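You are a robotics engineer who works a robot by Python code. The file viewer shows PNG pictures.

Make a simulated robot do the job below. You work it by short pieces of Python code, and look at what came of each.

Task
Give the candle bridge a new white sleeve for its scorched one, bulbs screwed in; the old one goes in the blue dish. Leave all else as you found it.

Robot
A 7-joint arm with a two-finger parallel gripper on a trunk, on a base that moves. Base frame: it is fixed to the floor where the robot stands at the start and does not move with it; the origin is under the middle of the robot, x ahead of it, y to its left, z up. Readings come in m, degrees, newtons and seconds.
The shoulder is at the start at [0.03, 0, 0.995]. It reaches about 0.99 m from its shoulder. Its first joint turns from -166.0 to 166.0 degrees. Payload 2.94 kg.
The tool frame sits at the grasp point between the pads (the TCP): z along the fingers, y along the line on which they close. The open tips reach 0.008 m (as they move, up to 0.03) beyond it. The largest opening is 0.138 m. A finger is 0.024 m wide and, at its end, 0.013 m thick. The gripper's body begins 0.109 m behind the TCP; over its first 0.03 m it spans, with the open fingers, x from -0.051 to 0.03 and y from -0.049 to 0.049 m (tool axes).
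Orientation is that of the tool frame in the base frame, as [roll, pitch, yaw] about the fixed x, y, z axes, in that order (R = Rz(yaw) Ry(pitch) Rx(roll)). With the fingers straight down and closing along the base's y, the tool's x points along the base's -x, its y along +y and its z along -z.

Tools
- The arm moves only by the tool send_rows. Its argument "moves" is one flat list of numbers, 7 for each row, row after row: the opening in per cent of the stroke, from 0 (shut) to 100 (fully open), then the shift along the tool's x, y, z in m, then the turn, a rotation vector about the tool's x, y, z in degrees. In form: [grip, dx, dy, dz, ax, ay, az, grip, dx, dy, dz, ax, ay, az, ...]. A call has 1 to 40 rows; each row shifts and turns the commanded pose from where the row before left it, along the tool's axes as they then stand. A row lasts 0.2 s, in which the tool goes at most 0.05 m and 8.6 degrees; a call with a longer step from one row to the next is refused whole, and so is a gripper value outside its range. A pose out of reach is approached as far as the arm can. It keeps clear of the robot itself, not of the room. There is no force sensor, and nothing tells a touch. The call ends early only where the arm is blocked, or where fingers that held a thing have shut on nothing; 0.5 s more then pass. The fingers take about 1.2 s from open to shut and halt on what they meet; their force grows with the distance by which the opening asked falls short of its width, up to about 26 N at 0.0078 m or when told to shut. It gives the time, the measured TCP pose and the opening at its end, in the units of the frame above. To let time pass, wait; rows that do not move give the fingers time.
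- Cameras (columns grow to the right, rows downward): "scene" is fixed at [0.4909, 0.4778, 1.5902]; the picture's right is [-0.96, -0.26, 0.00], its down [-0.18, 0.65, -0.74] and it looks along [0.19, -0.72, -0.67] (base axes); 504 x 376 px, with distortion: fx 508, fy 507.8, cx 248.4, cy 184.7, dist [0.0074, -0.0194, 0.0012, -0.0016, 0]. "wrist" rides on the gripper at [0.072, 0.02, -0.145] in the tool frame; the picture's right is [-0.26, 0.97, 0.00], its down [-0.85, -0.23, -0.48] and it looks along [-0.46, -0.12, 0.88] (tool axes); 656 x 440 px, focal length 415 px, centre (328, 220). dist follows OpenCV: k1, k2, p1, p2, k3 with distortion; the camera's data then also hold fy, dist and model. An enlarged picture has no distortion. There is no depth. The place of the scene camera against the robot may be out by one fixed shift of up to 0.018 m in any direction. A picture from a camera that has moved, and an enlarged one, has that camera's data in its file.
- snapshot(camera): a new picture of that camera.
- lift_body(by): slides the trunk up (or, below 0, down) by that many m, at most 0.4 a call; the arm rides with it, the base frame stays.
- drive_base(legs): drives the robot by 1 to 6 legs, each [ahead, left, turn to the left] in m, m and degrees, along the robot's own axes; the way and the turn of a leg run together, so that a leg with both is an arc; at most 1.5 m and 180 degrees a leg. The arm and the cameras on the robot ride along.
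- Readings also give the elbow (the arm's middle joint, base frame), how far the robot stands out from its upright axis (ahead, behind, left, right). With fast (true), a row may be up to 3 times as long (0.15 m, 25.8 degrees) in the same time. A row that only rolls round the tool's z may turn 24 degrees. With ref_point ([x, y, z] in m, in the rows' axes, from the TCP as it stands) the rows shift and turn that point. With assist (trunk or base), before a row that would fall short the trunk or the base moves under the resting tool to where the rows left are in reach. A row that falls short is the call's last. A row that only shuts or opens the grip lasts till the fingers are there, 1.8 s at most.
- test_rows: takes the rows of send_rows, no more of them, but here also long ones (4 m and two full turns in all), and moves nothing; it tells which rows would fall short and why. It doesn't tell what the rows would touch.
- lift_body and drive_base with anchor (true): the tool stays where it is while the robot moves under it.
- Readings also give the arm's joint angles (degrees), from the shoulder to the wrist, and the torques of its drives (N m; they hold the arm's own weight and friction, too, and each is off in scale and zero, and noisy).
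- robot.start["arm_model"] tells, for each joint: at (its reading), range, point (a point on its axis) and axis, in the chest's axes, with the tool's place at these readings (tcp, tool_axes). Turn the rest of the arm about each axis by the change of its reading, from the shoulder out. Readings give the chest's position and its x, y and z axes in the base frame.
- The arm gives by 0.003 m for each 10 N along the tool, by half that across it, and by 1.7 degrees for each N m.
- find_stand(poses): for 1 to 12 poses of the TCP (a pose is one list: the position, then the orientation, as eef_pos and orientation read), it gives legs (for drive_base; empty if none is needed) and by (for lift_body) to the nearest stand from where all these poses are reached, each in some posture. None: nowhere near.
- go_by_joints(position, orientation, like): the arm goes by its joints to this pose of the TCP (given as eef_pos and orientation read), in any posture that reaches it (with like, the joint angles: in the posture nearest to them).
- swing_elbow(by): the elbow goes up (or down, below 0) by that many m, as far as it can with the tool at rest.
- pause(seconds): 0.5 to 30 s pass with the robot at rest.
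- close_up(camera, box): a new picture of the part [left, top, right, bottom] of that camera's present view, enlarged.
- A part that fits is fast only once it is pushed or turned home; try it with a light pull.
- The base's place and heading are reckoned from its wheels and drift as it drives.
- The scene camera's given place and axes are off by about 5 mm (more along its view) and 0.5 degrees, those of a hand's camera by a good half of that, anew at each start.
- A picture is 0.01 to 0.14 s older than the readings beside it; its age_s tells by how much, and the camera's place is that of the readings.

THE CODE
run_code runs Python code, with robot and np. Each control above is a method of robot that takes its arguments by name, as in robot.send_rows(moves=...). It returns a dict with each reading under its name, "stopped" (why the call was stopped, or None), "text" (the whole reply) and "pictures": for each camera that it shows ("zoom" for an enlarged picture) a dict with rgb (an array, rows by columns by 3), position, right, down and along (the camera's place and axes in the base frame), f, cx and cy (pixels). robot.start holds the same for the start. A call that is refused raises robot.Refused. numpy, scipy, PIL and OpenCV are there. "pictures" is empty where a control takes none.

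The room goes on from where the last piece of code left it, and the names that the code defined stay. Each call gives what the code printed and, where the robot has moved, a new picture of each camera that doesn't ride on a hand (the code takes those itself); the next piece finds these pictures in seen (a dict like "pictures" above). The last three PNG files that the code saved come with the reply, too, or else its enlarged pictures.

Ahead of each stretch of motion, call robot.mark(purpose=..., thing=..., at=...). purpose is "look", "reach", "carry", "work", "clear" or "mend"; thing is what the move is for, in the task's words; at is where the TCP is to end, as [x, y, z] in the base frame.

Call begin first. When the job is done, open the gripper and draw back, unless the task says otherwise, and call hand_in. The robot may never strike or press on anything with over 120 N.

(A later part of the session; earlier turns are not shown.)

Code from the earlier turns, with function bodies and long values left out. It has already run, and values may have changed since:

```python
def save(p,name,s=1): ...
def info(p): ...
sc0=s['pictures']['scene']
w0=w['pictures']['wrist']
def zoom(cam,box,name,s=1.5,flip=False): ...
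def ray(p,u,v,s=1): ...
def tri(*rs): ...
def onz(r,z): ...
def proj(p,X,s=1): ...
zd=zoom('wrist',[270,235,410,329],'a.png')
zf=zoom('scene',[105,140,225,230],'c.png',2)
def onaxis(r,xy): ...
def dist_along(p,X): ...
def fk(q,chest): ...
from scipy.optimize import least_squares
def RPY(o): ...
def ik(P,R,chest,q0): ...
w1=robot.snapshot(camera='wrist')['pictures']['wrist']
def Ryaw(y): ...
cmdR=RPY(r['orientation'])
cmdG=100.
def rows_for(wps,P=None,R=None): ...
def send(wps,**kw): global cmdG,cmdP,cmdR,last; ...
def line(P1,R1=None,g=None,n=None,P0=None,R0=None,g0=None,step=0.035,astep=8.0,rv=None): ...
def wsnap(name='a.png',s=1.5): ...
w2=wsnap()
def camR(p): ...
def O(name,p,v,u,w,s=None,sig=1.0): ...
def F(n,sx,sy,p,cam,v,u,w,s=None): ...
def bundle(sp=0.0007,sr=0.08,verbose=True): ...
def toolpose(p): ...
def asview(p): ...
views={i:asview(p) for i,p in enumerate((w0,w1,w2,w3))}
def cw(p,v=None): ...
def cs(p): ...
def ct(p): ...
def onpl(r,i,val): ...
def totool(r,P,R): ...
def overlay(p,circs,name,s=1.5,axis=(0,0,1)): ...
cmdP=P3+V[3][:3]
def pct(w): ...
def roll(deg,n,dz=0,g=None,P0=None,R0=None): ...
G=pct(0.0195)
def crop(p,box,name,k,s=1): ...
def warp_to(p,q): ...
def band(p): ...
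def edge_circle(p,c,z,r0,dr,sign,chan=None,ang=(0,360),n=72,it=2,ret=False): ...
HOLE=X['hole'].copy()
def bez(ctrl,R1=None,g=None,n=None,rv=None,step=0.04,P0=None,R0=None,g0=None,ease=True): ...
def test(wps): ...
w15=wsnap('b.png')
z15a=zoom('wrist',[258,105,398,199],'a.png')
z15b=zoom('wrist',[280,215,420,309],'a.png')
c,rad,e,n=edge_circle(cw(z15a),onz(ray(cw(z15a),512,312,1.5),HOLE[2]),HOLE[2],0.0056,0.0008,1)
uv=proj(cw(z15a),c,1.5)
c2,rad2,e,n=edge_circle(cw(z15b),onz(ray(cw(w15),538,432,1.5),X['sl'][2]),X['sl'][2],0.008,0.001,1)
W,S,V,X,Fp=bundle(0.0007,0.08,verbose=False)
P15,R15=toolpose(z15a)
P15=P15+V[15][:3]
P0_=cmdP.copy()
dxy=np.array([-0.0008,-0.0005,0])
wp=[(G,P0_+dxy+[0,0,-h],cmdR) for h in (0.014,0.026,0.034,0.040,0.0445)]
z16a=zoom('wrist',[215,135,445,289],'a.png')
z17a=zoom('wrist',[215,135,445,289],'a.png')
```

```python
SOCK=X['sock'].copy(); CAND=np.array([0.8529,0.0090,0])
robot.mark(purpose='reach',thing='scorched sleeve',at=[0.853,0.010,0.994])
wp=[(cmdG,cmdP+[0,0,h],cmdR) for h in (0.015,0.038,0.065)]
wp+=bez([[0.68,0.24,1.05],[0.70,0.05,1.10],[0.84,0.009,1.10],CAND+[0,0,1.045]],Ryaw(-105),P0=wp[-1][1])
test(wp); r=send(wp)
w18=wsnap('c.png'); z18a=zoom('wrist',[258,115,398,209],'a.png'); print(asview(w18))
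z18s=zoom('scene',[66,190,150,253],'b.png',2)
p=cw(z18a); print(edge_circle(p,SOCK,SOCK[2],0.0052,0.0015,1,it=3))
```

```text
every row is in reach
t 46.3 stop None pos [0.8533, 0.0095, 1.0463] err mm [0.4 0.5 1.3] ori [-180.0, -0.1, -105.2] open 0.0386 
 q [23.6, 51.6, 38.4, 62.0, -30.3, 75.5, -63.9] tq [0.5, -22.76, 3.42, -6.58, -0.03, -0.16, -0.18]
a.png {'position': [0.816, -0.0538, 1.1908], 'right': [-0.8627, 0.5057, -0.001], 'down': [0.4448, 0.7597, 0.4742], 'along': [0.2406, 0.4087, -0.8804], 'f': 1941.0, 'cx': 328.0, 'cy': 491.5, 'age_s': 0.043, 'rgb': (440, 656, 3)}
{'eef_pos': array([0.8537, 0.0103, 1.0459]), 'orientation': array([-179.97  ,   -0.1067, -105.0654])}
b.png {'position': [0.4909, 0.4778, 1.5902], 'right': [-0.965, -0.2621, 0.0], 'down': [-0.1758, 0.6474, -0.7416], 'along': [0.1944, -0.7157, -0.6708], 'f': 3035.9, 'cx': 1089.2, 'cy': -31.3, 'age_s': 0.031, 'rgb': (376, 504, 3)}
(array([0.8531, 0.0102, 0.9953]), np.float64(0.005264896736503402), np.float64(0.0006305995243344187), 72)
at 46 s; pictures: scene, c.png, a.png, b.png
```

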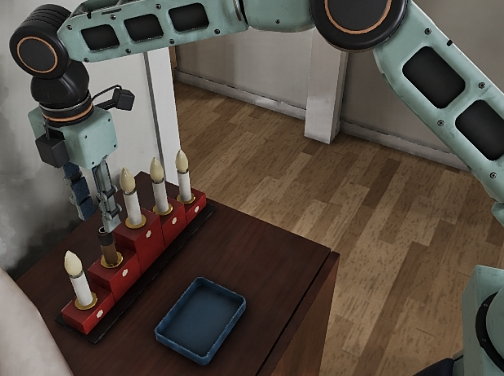

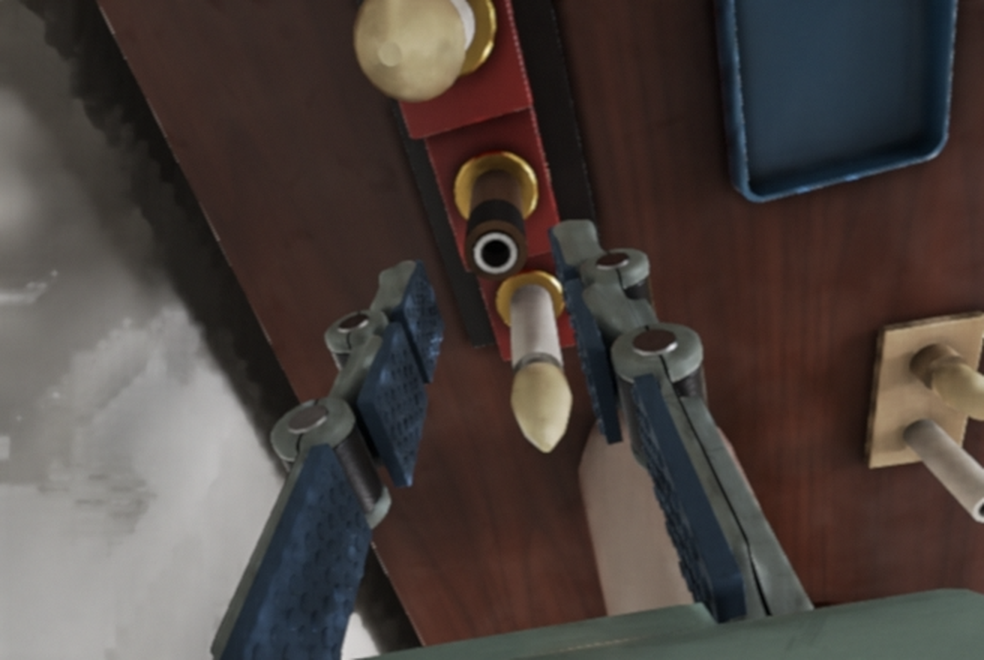

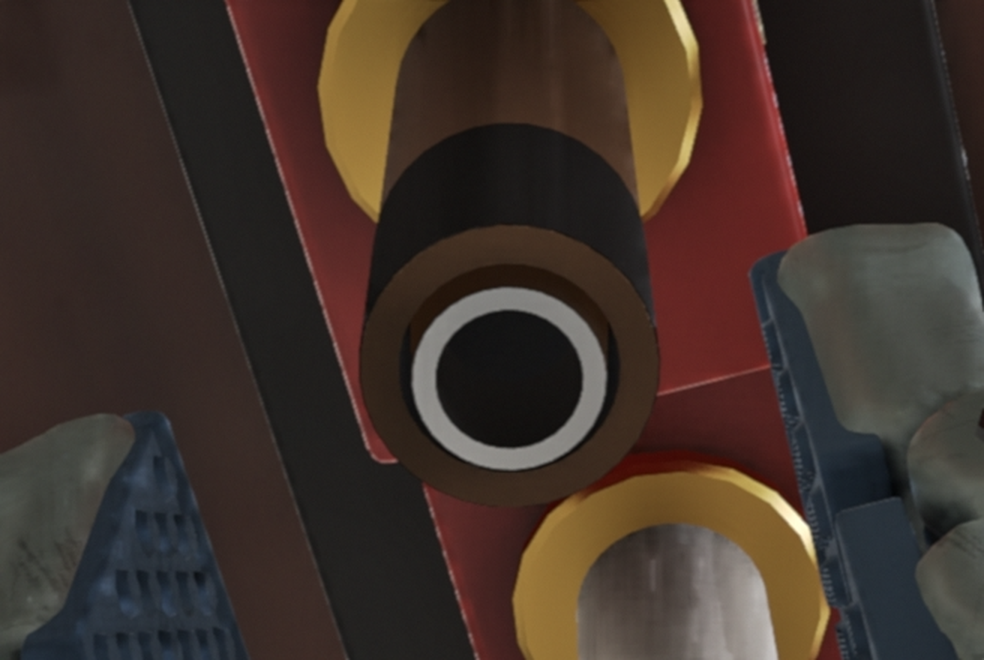

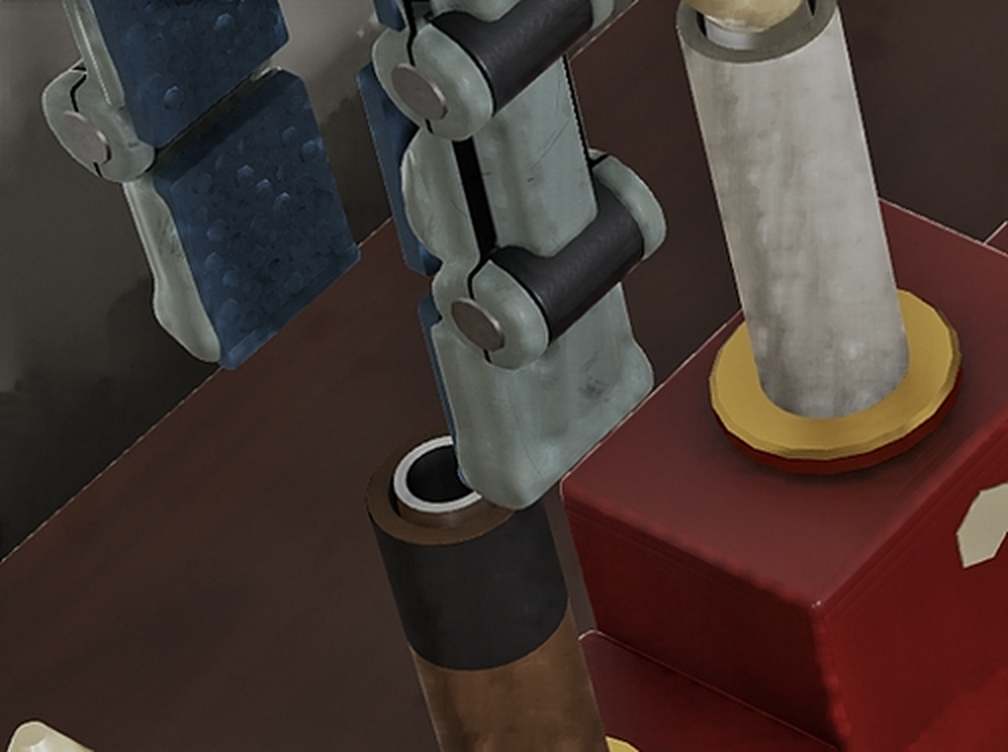

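```python
CAND=CAND+[-0.0004,0,0]; GS=pct(0.017)
wp=[(g,CAND+[0,0,h],cmdR) for g,h in ((cmdG,1.028),(cmdG,1.010),(cmdG,0.999),(cmdG,0.994),(GS,0.994))]
r=send(wp); z19a=zoom('wrist',[215,135,445,289],'c.png'); print(asview(z19a))
robot.mark(purpose='work',thing='scorched sleeve (draw it off its stem)',at=[0.853,0.010,1.085])
r=send([(GS,CAND+[0,0,h],cmdR) for h in (0.998,1.006)])
z20a=zoom('wrist',[215,135,445,289],'a.png'); z20s=zoom('scene',[50,190,170,280],'b.png',2)
```

```text
t 48.4 stop None pos [0.8529, 0.0082, 0.9949] err mm [ 0.4 -0.8  0.9] ori [-180.0, -0.1, -105.2] open 0.0216 
 q [24.4, 54.8, 38.6, 65.6, -33.0, 69.9, -62.0] tq [-0.13, -22.5, 3.84, -6.56, 0.06, -0.08, -0.19]
c.png {'position': [0.8151, -0.0555, 1.1385], 'right': [-0.8626, 0.5059, -0.0004], 'down': [0.4453, 0.7597, 0.4738], 'along': [0.24, 0.4086, -0.8806], 'f': 1182.7, 'cx': 322.3, 'cy': 242.8, 'age_s': 0.037, 'rgb': (440, 656, 3)}
{'eef_pos': array([0.8527, 0.0086, 0.9935]), 'orientation': array([ 179.9895,   -0.1227, -105.0763])}
t 49.2 stop None pos [0.8513, 0.0081, 1.007] err mm [-1.2 -0.9  1. ] ori [-180.0, -0.1, -105.2] open 0.0216 
 q [24.5, 53.9, 38.9, 65.3, -32.5, 71.1, -62.2] tq [-0.13, -22.79, 3.75, -6.93, 0.15, -0.01, -0.29]
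a.png {'position': [0.8154, -0.0553, 1.1515], 'right': [-0.8628, 0.5055, -0.0009], 'down': [0.4452, 0.7607, 0.4724], 'along': [0.2394, 0.4072, -0.8813], 'f': 1182.7, 'cx': 322.3, 'cy': 242.8, 'age_s': 0.035, 'rgb': (440, 656, 3)}
b.png {'position': [0.4909, 0.4778, 1.5902], 'right': [-0.965, -0.2621, 0.0], 'down': [-0.1758, 0.6474, -0.7416], 'along': [0.1944, -0.7157, -0.6708], 'f': 2125.7, 'cx': 829.7, 'cy': -22.0, 'age_s': 0.024, 'rgb': (376, 504, 3)}
at 49 s; pictures: scene, c.png, a.png, b.png
```

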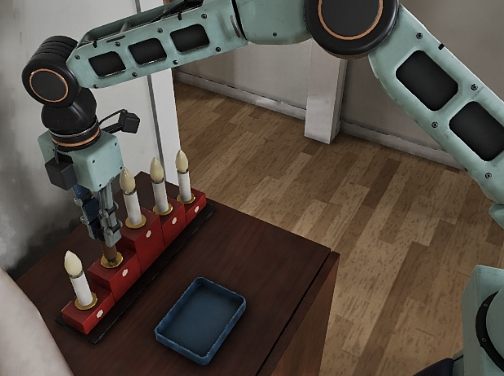

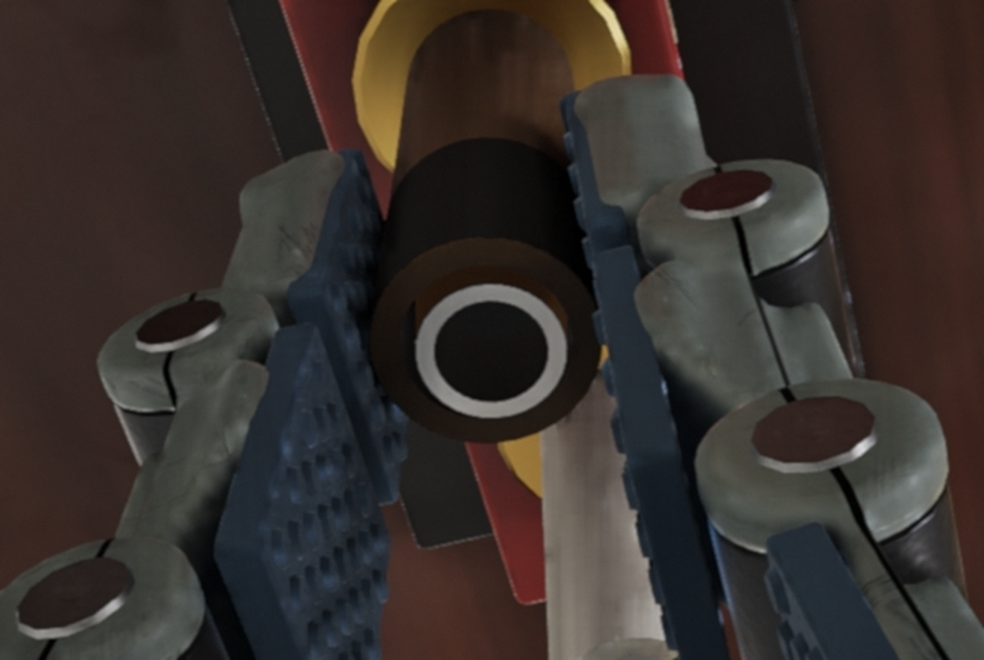

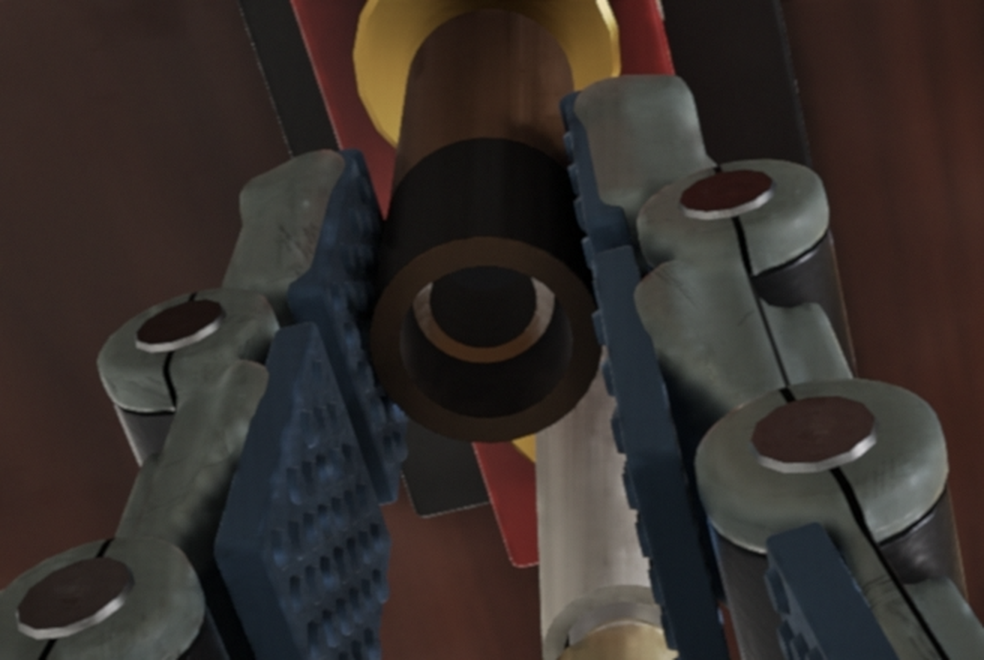

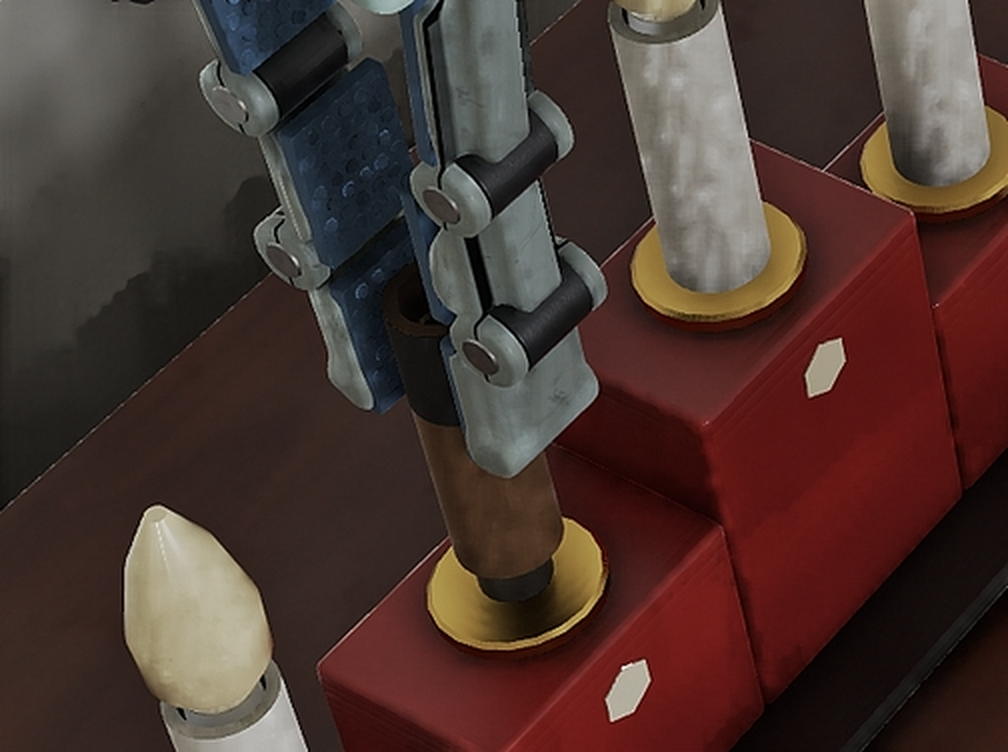

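```python
r=send([(GS,CAND+[0,0,h],cmdR) for h in (1.018,1.034,1.050,1.065,1.076)])
z21a=zoom('wrist',[215,105,445,259],'a.png'); z21s=zoom('scene',[66,190,150,253],'b.png',2); w21=robot.snapshot(camera='wrist')['pictures']['wrist']; print(asview(w21))
z21d=zoom('wrist',[420,10,656,168],'c.png')
print('table corner',tri(ray(cs(sc0),661,497,2),ray(cw(w1,1),18,92,1.5)))
print('back corner',tri(ray(cs(zf),304,258,2),ray(cw(w0,0),197,428)))
for zt in (0.868,0.872,0.876):
    a=np.array([onz(ray(cw(zd,0),*uv,1.5),zt) for uv in [(143,172),(822,172),(795,576),(162,576)]])
    b=np.array([onz(ray(cw(w2,2),*uv,1.5),zt) for uv in [(342,87),(498,90),(492,281),(355,278)]])
    print(zt,a.mean(0),b.mean(0))
print('edge from w1',[onz(ray(cw(w1,1),*uv,1.5),0.85)@[0.965,-0.263,0] for uv in [(300,541),(600,542)]],'from w18',[onz(ray(cw(w18),*uv,1.5),0.85)@[0.965,-0.263,0] for uv in [(98,0),(216,235)]])
```

```text
t 50.7 stop None pos [0.8533, 0.0088, 1.0772] err mm [ 0.8 -0.2  1.2] ori [-180.0, -0.1, -105.2] open 0.0216 
 q [23.8, 50.2, 39.8, 59.8, -30.1, 79.2, -64.3] tq [-0.21, -21.94, 3.37, -7.01, 0.02, -0.08, -0.22]
a.png {'position': [0.8149, -0.054, 1.2202], 'right': [-0.8624, 0.5062, 0.0003], 'down': [0.4456, 0.7587, 0.4753], 'along': [0.2404, 0.4099, -0.8798], 'f': 1182.7, 'cx': 322.3, 'cy': 328.4, 'age_s': 0.032, 'rgb': (440, 656, 3)}
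b.png {'position': [0.4909, 0.4778, 1.5902], 'right': [-0.965, -0.2621, 0.0], 'down': [-0.1758, 0.6474, -0.7416], 'along': [0.1944, -0.7157, -0.6708], 'f': 3035.9, 'cx': 1089.2, 'cy': -31.3, 'age_s': 0.02, 'rgb': (376, 504, 3)}
{'eef_pos': array([0.8526, 0.0103, 1.0754]), 'orientation': array([ 179.9768,   -0.024 , -105.1016])}
c.png {'position': [0.8149, -0.054, 1.2202], 'right': [-0.8624, 0.5062, 0.0003], 'down': [0.4456, 0.7587, 0.4753], 'along': [0.2404, 0.4099, -0.8798], 'f': 1152.6, 'cx': -255.7, 'cy': 584.1, 'age_s': 0.032, 'rgb': (440, 656, 3)}
table corner (array([ 0.5051, -0.1585,  0.8673]), [0.0002, 0.0002])
back corner (array([ 0.9471, -0.29  ,  0.8497]), [0.0004, 0.0004])
0.868 [0.691 0.042 0.868] [0.6865 0.0421 0.868 ]
0.872 [0.6879 0.0427 0.872 ] [0.6872 0.0431 0.872 ]
0.876 [0.6849 0.0434 0.876 ] [0.6879 0.0441 0.876 ]
edge from w1 [np.float64(0.9896446276330515), np.float64(0.987585154721083)] from w18 [np.float64(0.9890735387167631), np.float64(0.9884119240691714)]
at 51 s; pictures: scene, a.png, b.png, c.png
```

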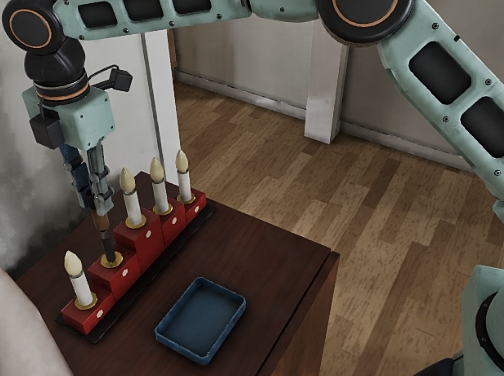

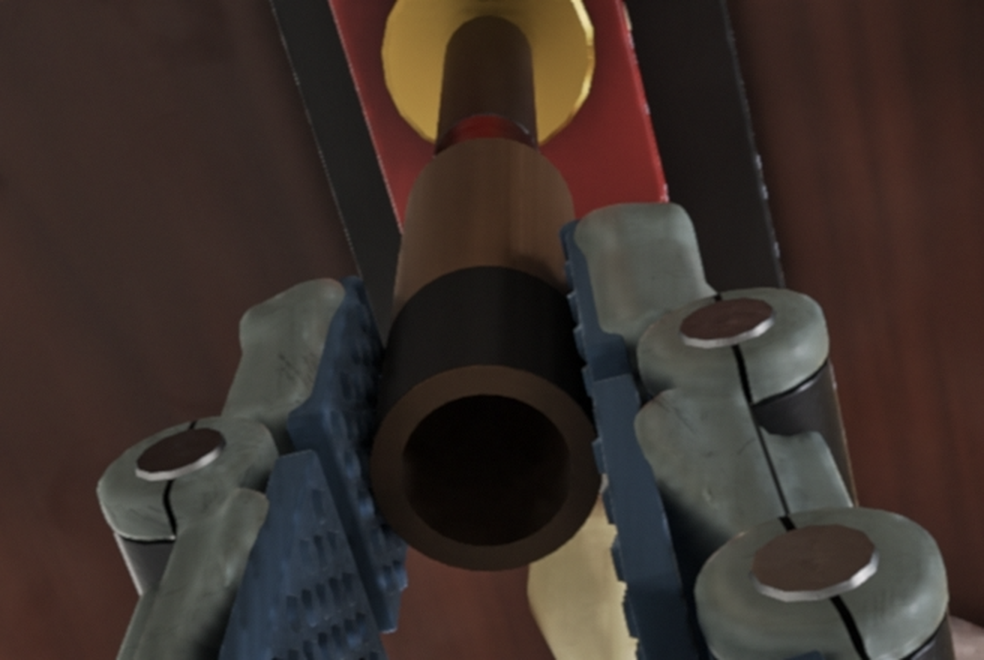

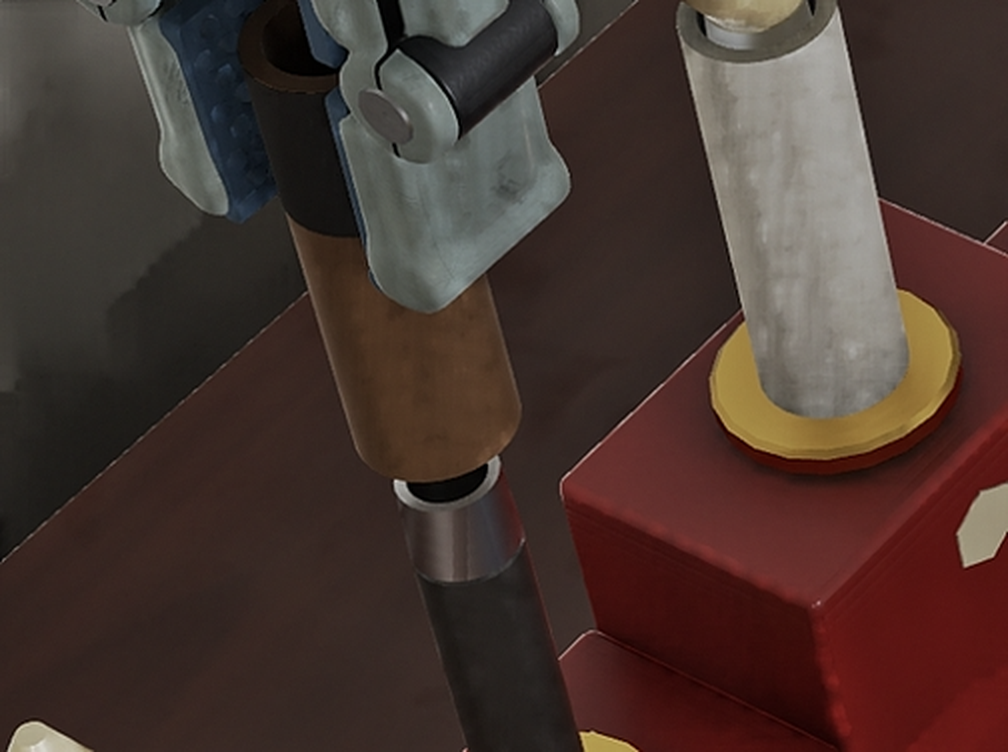

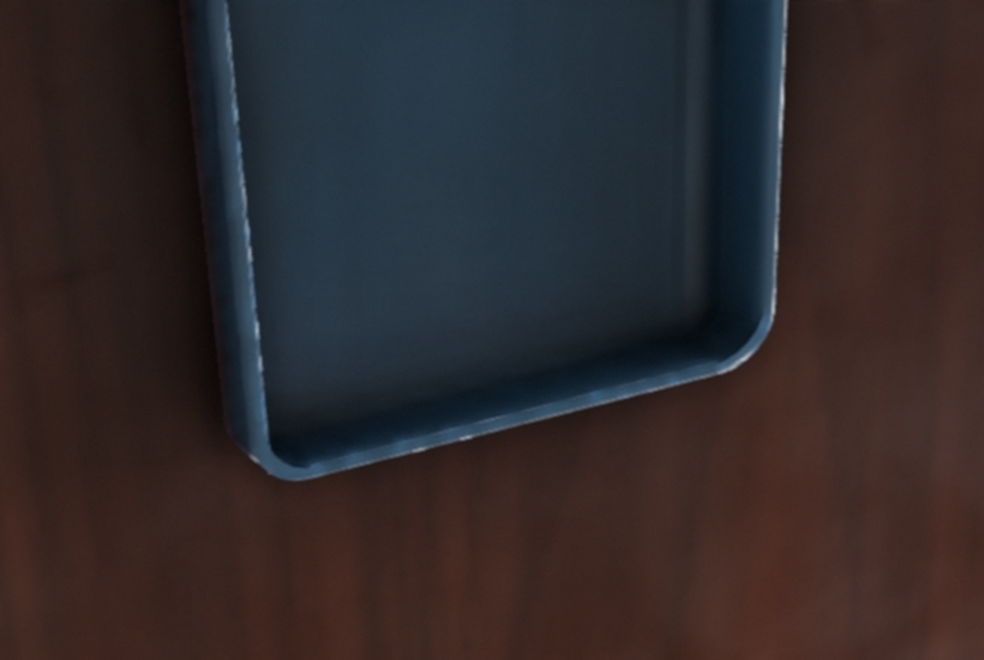

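```python
nv=np.array([0.965,-0.263,0])
def onn(r,val): o,d=r; return o+d*(val-o@nv)/(d@nv)
rim=onz(ray(cw(zd,0),480,562,1.5),0.8725); print(rim,onn(ray(cw(zd,0),480,508,1.5),rim@nv))
rim=onz(ray(cw(zd,0),480,172,1.5),0.8725); print(rim,onn(ray(cw(zd,0),480,114,1.5),rim@nv))
D=np.array([0.687,0.043,0])
robot.mark(purpose='carry',thing='scorched sleeve, to the blue dish',at=[0.687,0.043,0.924])
wp=bez([[0.79,0.022,1.095],[0.687,0.043,1.06],D+[0,0,0.945]])
wp+=[(GS,D+[0,0,h],cmdR) for h in (0.932,0.926,0.9235)]
test(wp); r=send(wp)
w22=wsnap('a.png'); z22s=zoom('scene',[130,250,270,354],'b.png',2); z22a=zoom('wrist',[215,105,445,259],'c.png');print(asview(w22))
```

```text
[0.7324 0.0314 0.8725] [0.7325 0.0317 0.8556]
[0.639  0.0551 0.8725] [0.6391 0.0554 0.8521]
every row is in reach
t 53.4 stop None pos [0.6871, 0.0441, 0.9248] err mm [0.1 1.1 1.3] ori [-180.0, -0.1, -105.2] open 0.0216 
 q [31.1, 38.6, 36.5, 110.9, -34.2, 41.7, -49.0] tq [0.32, -16.13, 2.69, -5.12, -0.05, -0.17, -0.23]
b.png {'position': [0.4909, 0.4778, 1.5902], 'right': [-0.965, -0.2621, 0.0], 'down': [-0.1758, 0.6474, -0.7416], 'along': [0.1944, -0.7157, -0.6708], 'f': 1831.1, 'cx': 425.7, 'cy': -234.1, 'age_s': 0.047, 'rgb': (376, 504, 3)}
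c.png {'position': [0.6495, -0.0203, 1.0696], 'right': [-0.8625, 0.5061, -0.0007], 'down': [0.4453, 0.7594, 0.4744], 'along': [0.2406, 0.4087, -0.8803], 'f': 1182.7, 'cx': 322.3, 'cy': 328.4, 'age_s': 0.025, 'rgb': (440, 656, 3)}
{'eef_pos': array([0.6872, 0.0438, 0.9247]), 'orientation': array([-179.9842,   -0.0961, -105.0929])}
at 53 s; pictures: scene, a.png, b.png, c.png
```

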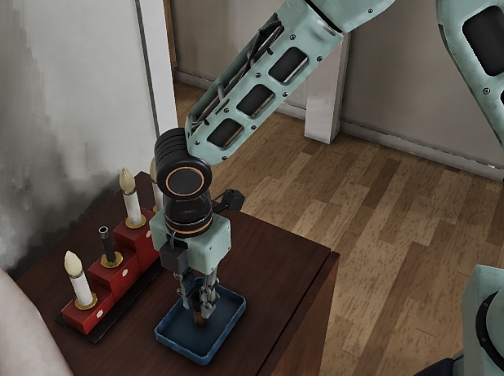

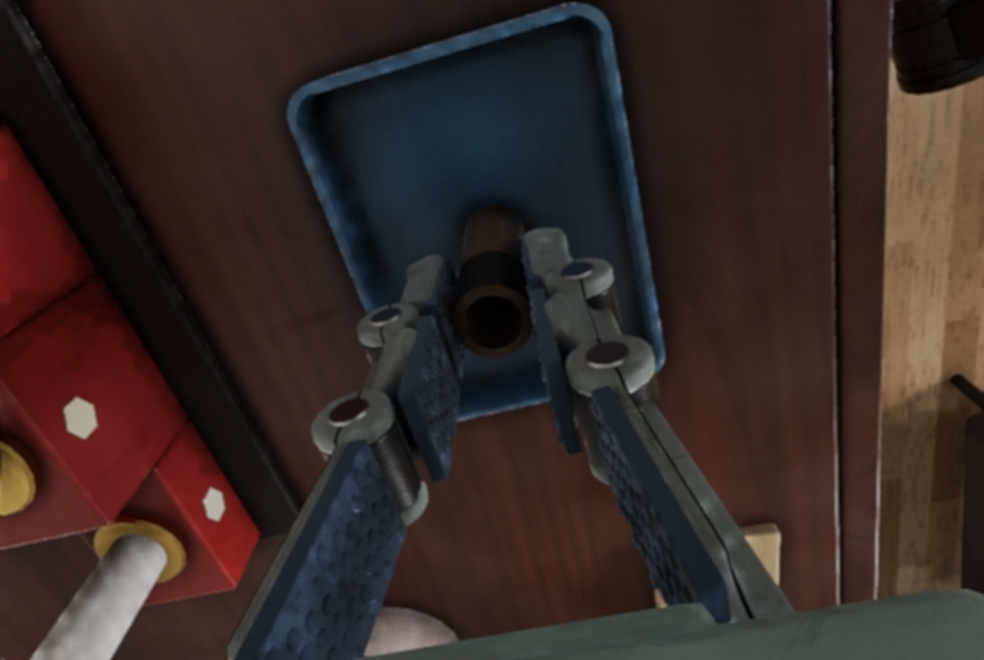

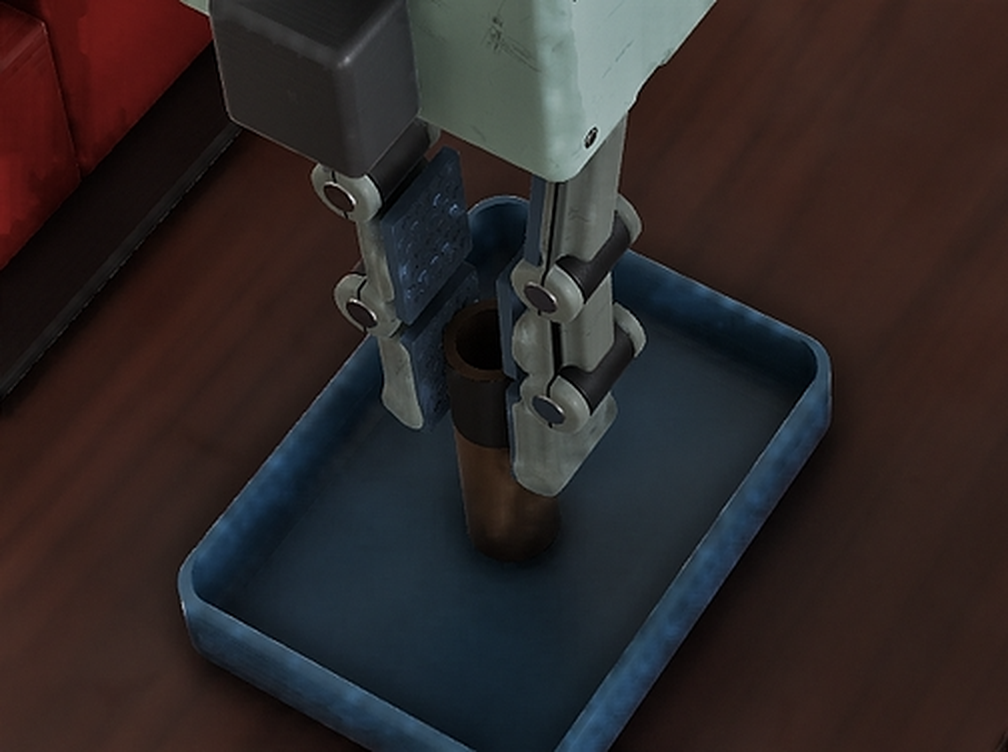

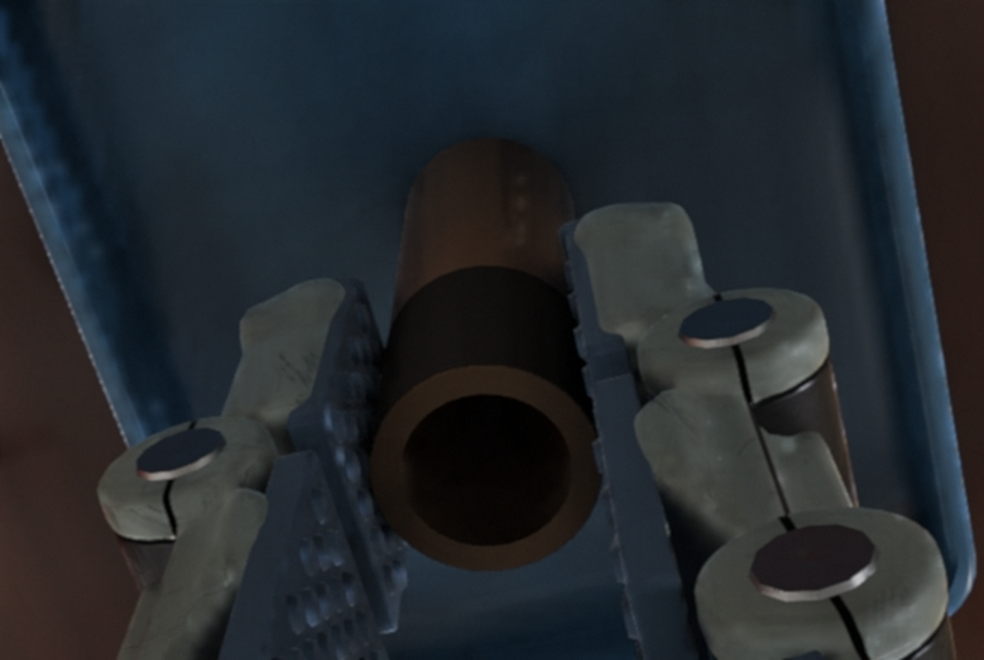

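```python
tv=np.array([0.263,0.965,0]); SL=X['sl'].copy()
gap=[(onz(ray(cw(w15),520,594,1.5),z)-SL)@tv for z in (0.85,0.87,0.89)]; print(gap,[(onz(ray(cw(w1),912,240,1.5),z)-SL)@tv for z in (0.85,0.87,0.89)])
assert gap[1]>0.1
GW=pct(0.038)
robot.mark(purpose='clear',thing='scorched sleeve in the blue dish',at=[0.687,0.043,0.975])
r=send([(GW,cmdP,cmdR)]+[(GW,D+[0,0,h],cmdR) for h in (0.935,0.955,0.972)])
robot.mark(purpose='reach',thing='new white sleeve',at=[0.699,0.307,0.927])
SLc=np.array([SL[0]-0.0007,SL[1]-0.0008,0])
wp=bez([[0.687,0.06,1.02],[0.698,0.29,1.03],SLc+[0,0,0.978]])
test(wp); r=send(wp)
w23=wsnap('b.png'); z23a=zoom('wrist',[258,115,398,209],'a.png'); print(asview(w23))
p=cw(z23a); print(edge_circle(p,SL,SL[2],0.0079,0.0018,1,it=3))
```

```text
[np.float64(0.16674919617195572), np.float64(0.14267594316858498), np.float64(0.11860269016521428)] [np.float64(0.18138882833997863), np.float64(0.16722125991605272), np.float64(0.1530536914921268)]
t 55.3 stop None pos [0.6868, 0.0439, 0.9744] err mm [-0.2  0.9  2.4] ori [-179.9, -0.1, -105.2] open 0.0379 
 q [35.2, 33.9, 41.8, 109.9, -30.3, 47.7, -52.0] tq [0.33, -15.55, 2.82, -5.69, 0.09, -0.06, -0.25]
every row is in reach
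t 57.5 stop None pos [0.7003, 0.3065, 0.9798] err mm [1.8 0.5 1.8] ori [-180.0, -0.2, -105.2] open 0.0379 
 q [0.6, 42.7, 40.7, 93.2, -32.2, 56.5, -23.9] tq [0.42, -19.02, 3.98, -6.01, 0.16, -0.14, -0.26]
a.png {'position': [0.6621, 0.2432, 1.1244], 'right': [-0.8626, 0.5059, -0.0013], 'down': [0.4455, 0.7609, 0.4718], 'along': [0.2396, 0.4064, -0.8817], 'f': 1941.0, 'cx': 328.0, 'cy': 491.5, 'age_s': 0.048, 'rgb': (440, 656, 3)}
{'eef_pos': array([0.6997, 0.3069, 0.9793]), 'orientation': array([-179.9966,   -0.2652, -105.0758])}
(array([0.6983, 0.3077, 0.9265]), np.float64(0.007954929088148375), np.float64(0.020194728395733774), 64)
at 58 s; pictures: scene, b.png, a.png
```

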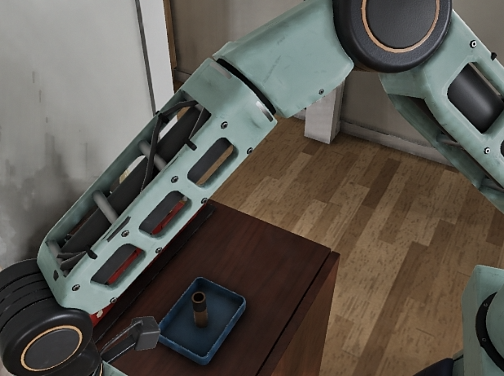

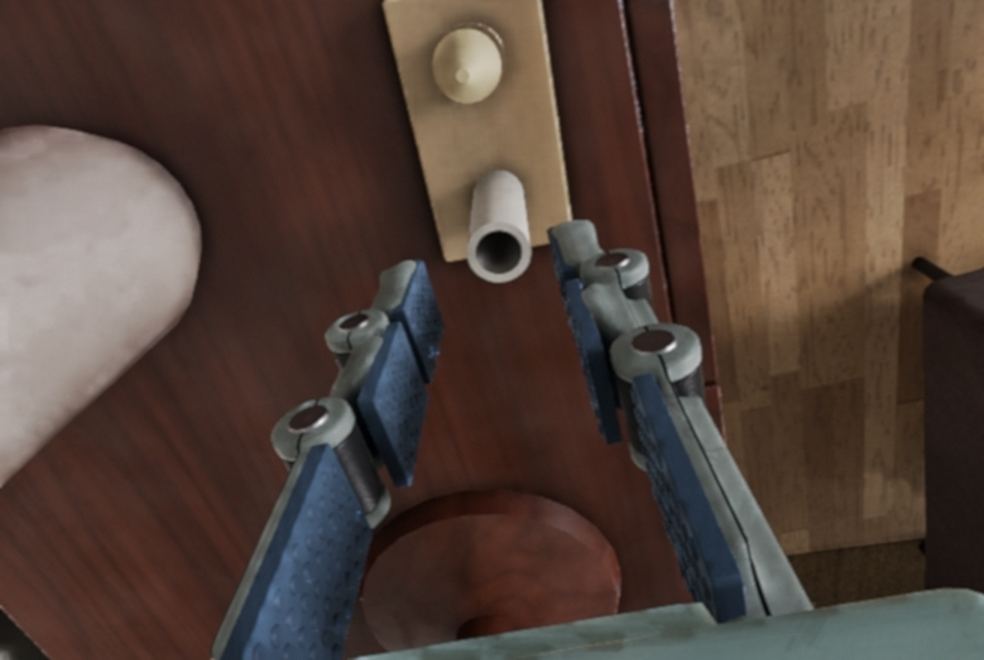

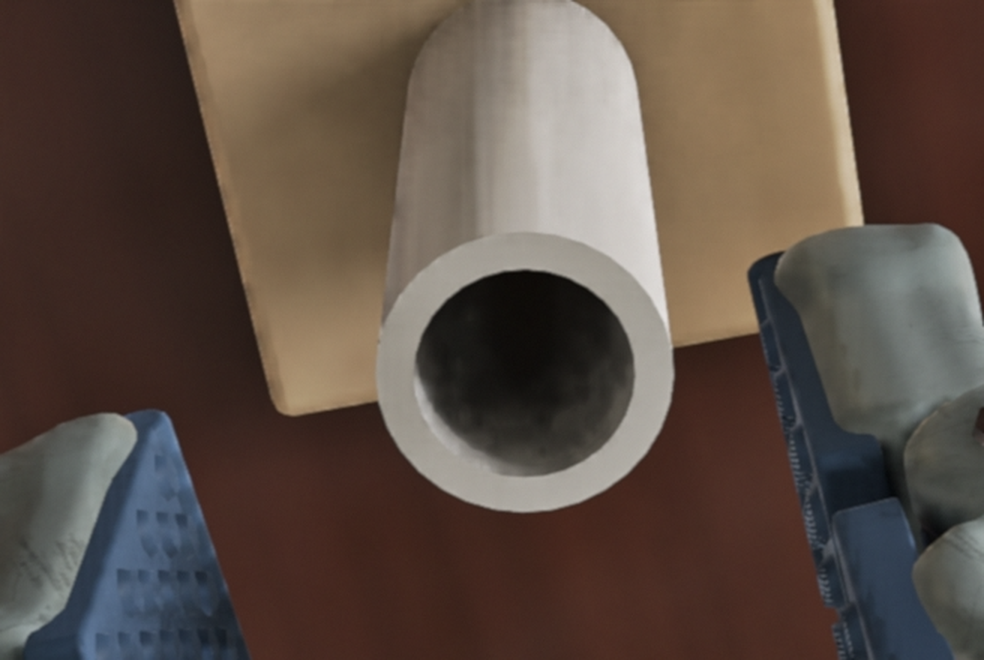

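```python
pts=np.array([onz(ray(cw(w23),*uv,1.5),0.868) for uv in [(362,595),(375,560),(430,525),(500,510),(570,522),(610,555),(620,585)]])
s=least_squares(lambda x:np.linalg.norm(pts[:,:2]-x[:2],axis=1)-x[2],[0.8,0.5,0.06]); L=s.x; print(L,np.linalg.norm(L[:2]-SL[:2]))
u=(L[:2]-SL[:2]);u/=np.linalg.norm(u)
for z in (1.04,1.1,1.16,1.22):
    Q=np.r_[SL[:2]+0.09*u,z]; print(z,[np.round(proj(p,Q)) for p in (cw(w0),cw(w1),cs(sc0))])
overlay(cw(w15),[(np.r_[L[:2],0.868],L[2],'lime'),(np.r_[L[:2],0.85],L[2],'yellow')],'a.png')
overlay(cw(w1),[(np.r_[L[:2],0.868],L[2],'lime'),(np.r_[L[:2],0.85],L[2],'yellow')],'b.png')
overlay(cw(w23),[(np.r_[L[:2],0.868],L[2],'lime'),(np.r_[L[:2],0.85],L[2],'yellow')],'c.png')
z23b=robot.close_up(camera='wrist',box=[250,0,390,94])['pictures']['zoom']
```

```text
[0.8264 0.5265 0.0799] 0.25384998431588846
1.04 [array([688., 372.]), array([640., 214.]), array([ 14., 498.])]
1.1 [array([740., 426.]), array([699., 255.]), array([ -8., 476.])]
1.16 [array([810., 500.]), array([786., 316.]), array([-33., 448.])]
1.22 [array([909., 603.]), array([925., 413.]), array([-65., 415.])]
at 58 s; pictures: a.png, b.png, c.png
```

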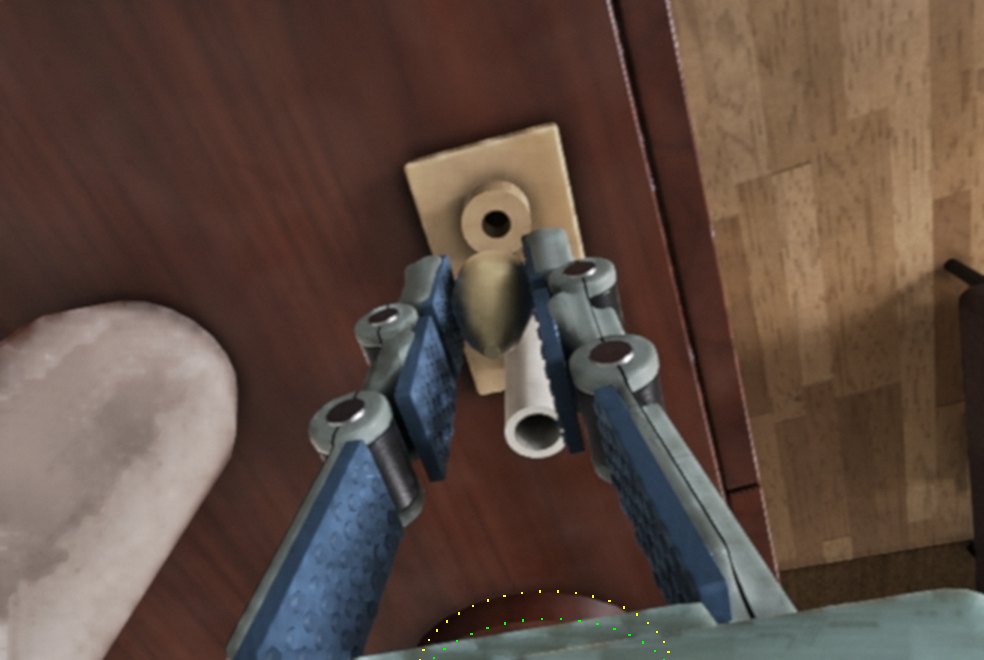

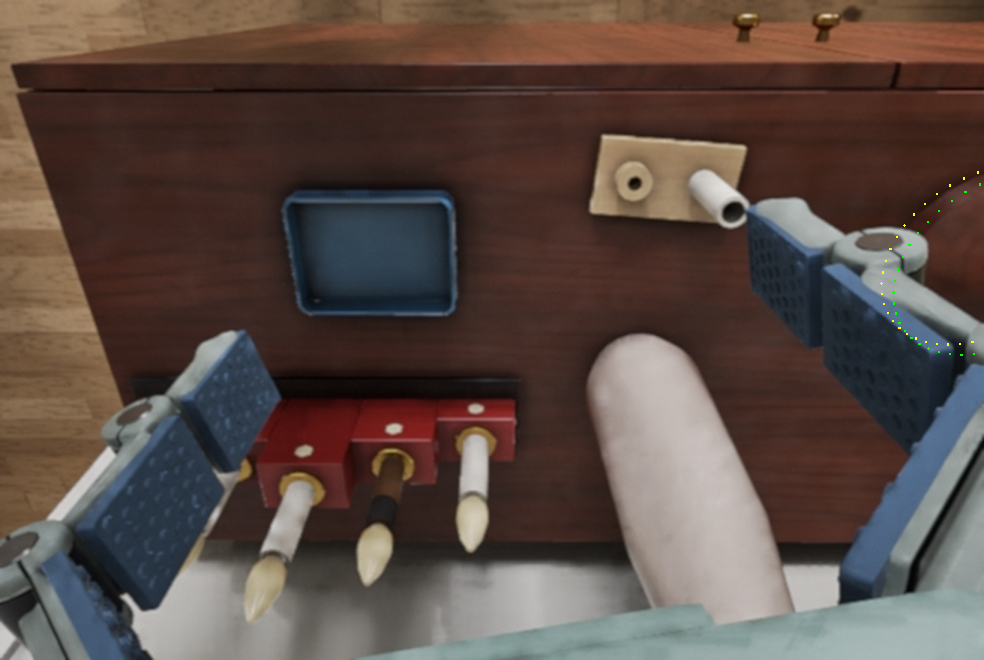

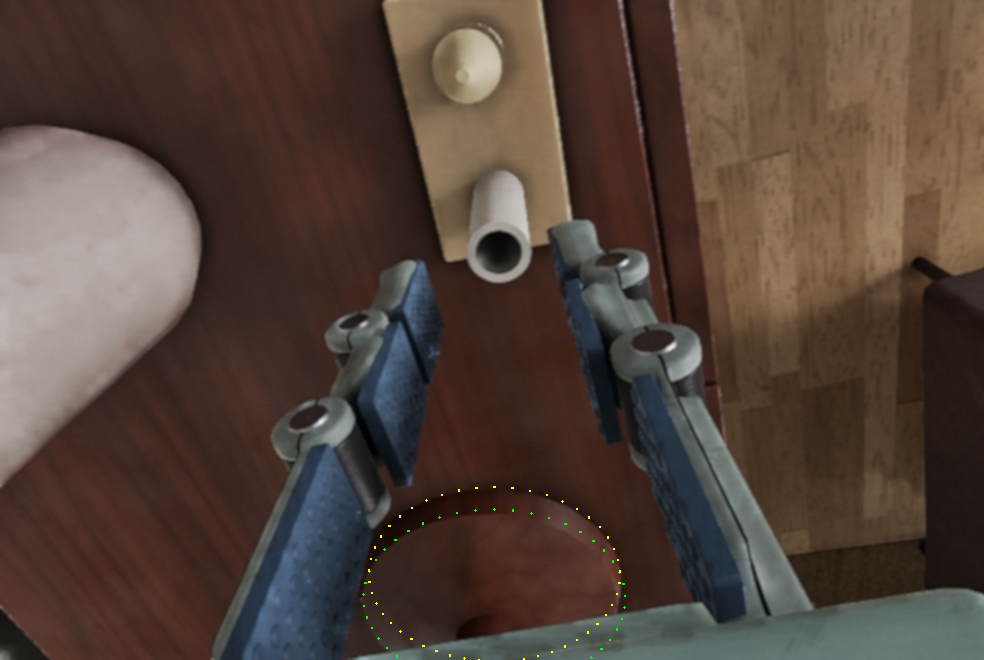

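```python
SLc=SLc+[-0.0012,0.0006,0]
r=send([(GW,SLc+[0,0,h],cmdR) for h in (0.962,0.944,0.932,0.927)])
z24a=zoom('wrist',[215,105,445,259],'a.png'); print(asview(z24a))
p=cw(z24a); print(edge_circle(p,SL,SL[2],0.0079,0.0018,1,it=3))
print(edge_circle(ct(z24a),[0,0],0.001,0.0079,0.0018,1,it=3),edge_circle(ct(z21a),[0,0],0.001,0.0079,0.0018,1,it=3))
```

```text
t 58.7 stop None pos [0.6989, 0.3065, 0.9278] err mm [ 1.6 -0.1  0.8] ori [-180.0, -0.2, -105.2] open 0.0379 
 q [-1.5, 47.0, 37.4, 94.6, -35.1, 50.8, -21.7] tq [0.05, -19.37, 3.61, -5.45, 0.01, -0.1, -0.16]
a.png {'position': [0.6608, 0.2438, 1.0722], 'right': [-0.8637, 0.5039, -0.0007], 'down': [0.4436, 0.7611, 0.4734], 'along': [0.2391, 0.4085, -0.8809], 'f': 1182.7, 'cx': 322.3, 'cy': 328.4, 'age_s': 0.045, 'rgb': (440, 656, 3)}
{'eef_pos': array([0.6983, 0.3079, 0.9272]), 'orientation': array([ 180.    ,   -0.1593, -104.9462])}
(array([0.698 , 0.3073, 0.9265]), np.float64(0.007930017012423634), np.float64(0.019265527385880707), 72)
(array([0.0005, 0.0001, 0.001 ]), np.float64(0.007952518045387264), np.float64(0.020966934929702967), 72) (array([ 0.0002, -0.0001,  0.001 ]), np.float64(0.007956110204398823), np.float64(0.02033454571819318), 71)
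at 59 s; pictures: scene, a.png
```

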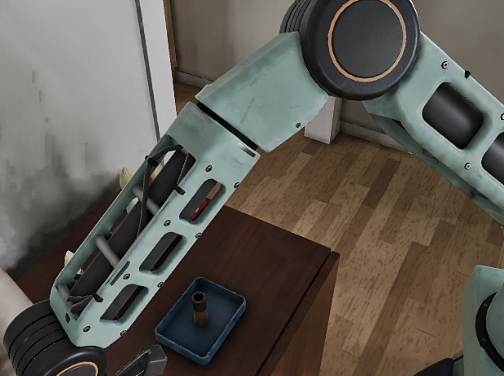

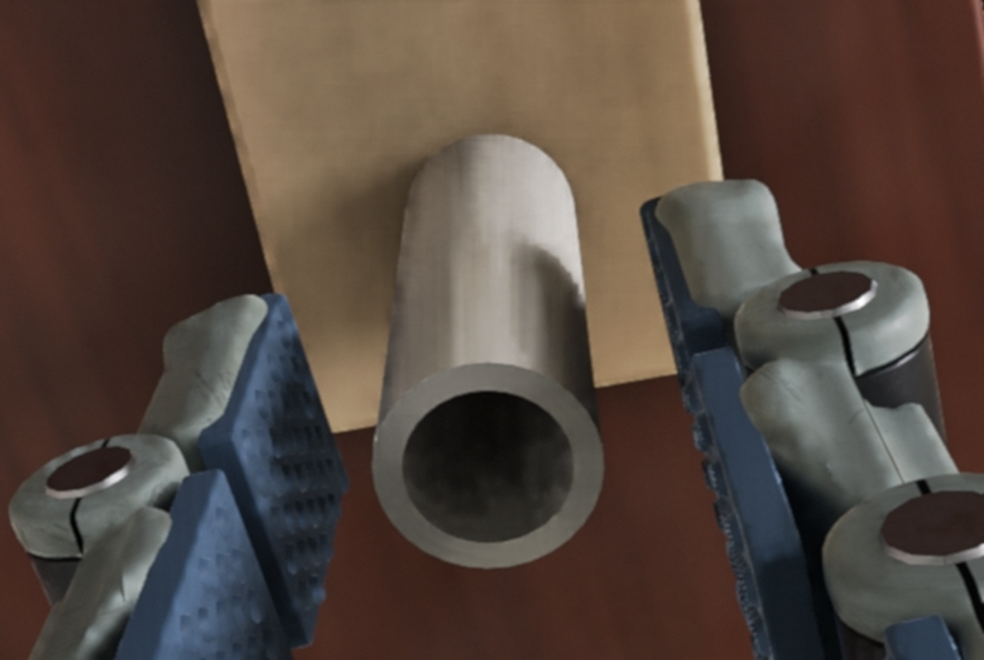

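```python
r=send([(GS,cmdP,cmdR)])
robot.mark(purpose='carry',thing='new white sleeve, onto the bare stem',at=[0.853,0.010,0.994])
wp=[(GS,SLc+[0,0,h],cmdR) for h in (0.934,0.950,0.972,0.998)]
wp+=bez([[0.697,0.295,1.08],[0.70,0.06,1.125],[0.835,0.009,1.125],CAND+[0,0,1.081]],P0=wp[-1][1])
test(wp); r=send(wp)
z25a=zoom('wrist',[215,105,445,259],'a.png'); z25s=zoom('scene',[66,190,150,253],'b.png',2); w25=wsnap('c.png'); print(asview(w25))
```

```text
t 59.6 stop None pos [0.6988, 0.3065, 0.9278] err mm [ 1.5 -0.1  0.8] ori [-180.0, -0.1, -105.2] open 0.0216 
 q [-1.5, 47.0, 37.4, 94.6, -35.1, 50.7, -21.7] tq [0.27, -19.06, 3.92, -5.73, 0.07, -0.07, -0.25]
every row is in reach
t 63.5 stop None pos [0.8529, 0.0077, 1.0823] err mm [ 0.4 -1.3  1.3] ori [179.9, -0.2, -105.2] open 0.0216 
 q [23.5, 50.1, 39.6, 58.9, -29.9, 80.1, -64.6] tq [0.66, -22.49, 3.46, -6.62, -0.03, -0.13, -0.16]
a.png {'position': [0.8162, -0.0548, 1.2261], 'right': [-0.8635, 0.5044, 0.0], 'down': [0.4442, 0.7605, 0.4736], 'along': [0.2389, 0.409, -0.8807], 'f': 1182.7, 'cx': 322.3, 'cy': 328.4, 'age_s': 0.05, 'rgb': (440, 656, 3)}
b.png {'position': [0.4909, 0.4778, 1.5902], 'right': [-0.965, -0.2621, 0.0], 'down': [-0.1758, 0.6474, -0.7416], 'along': [0.1944, -0.7157, -0.6708], 'f': 3035.9, 'cx': 1089.2, 'cy': -31.3, 'age_s': 0.039, 'rgb': (376, 504, 3)}
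{'eef_pos': array([0.8537, 0.0094, 1.0811]), 'orientation': array([ 179.9646,   -0.1299, -104.9763])}
at 63 s; pictures: scene, a.png, b.png, c.png
```

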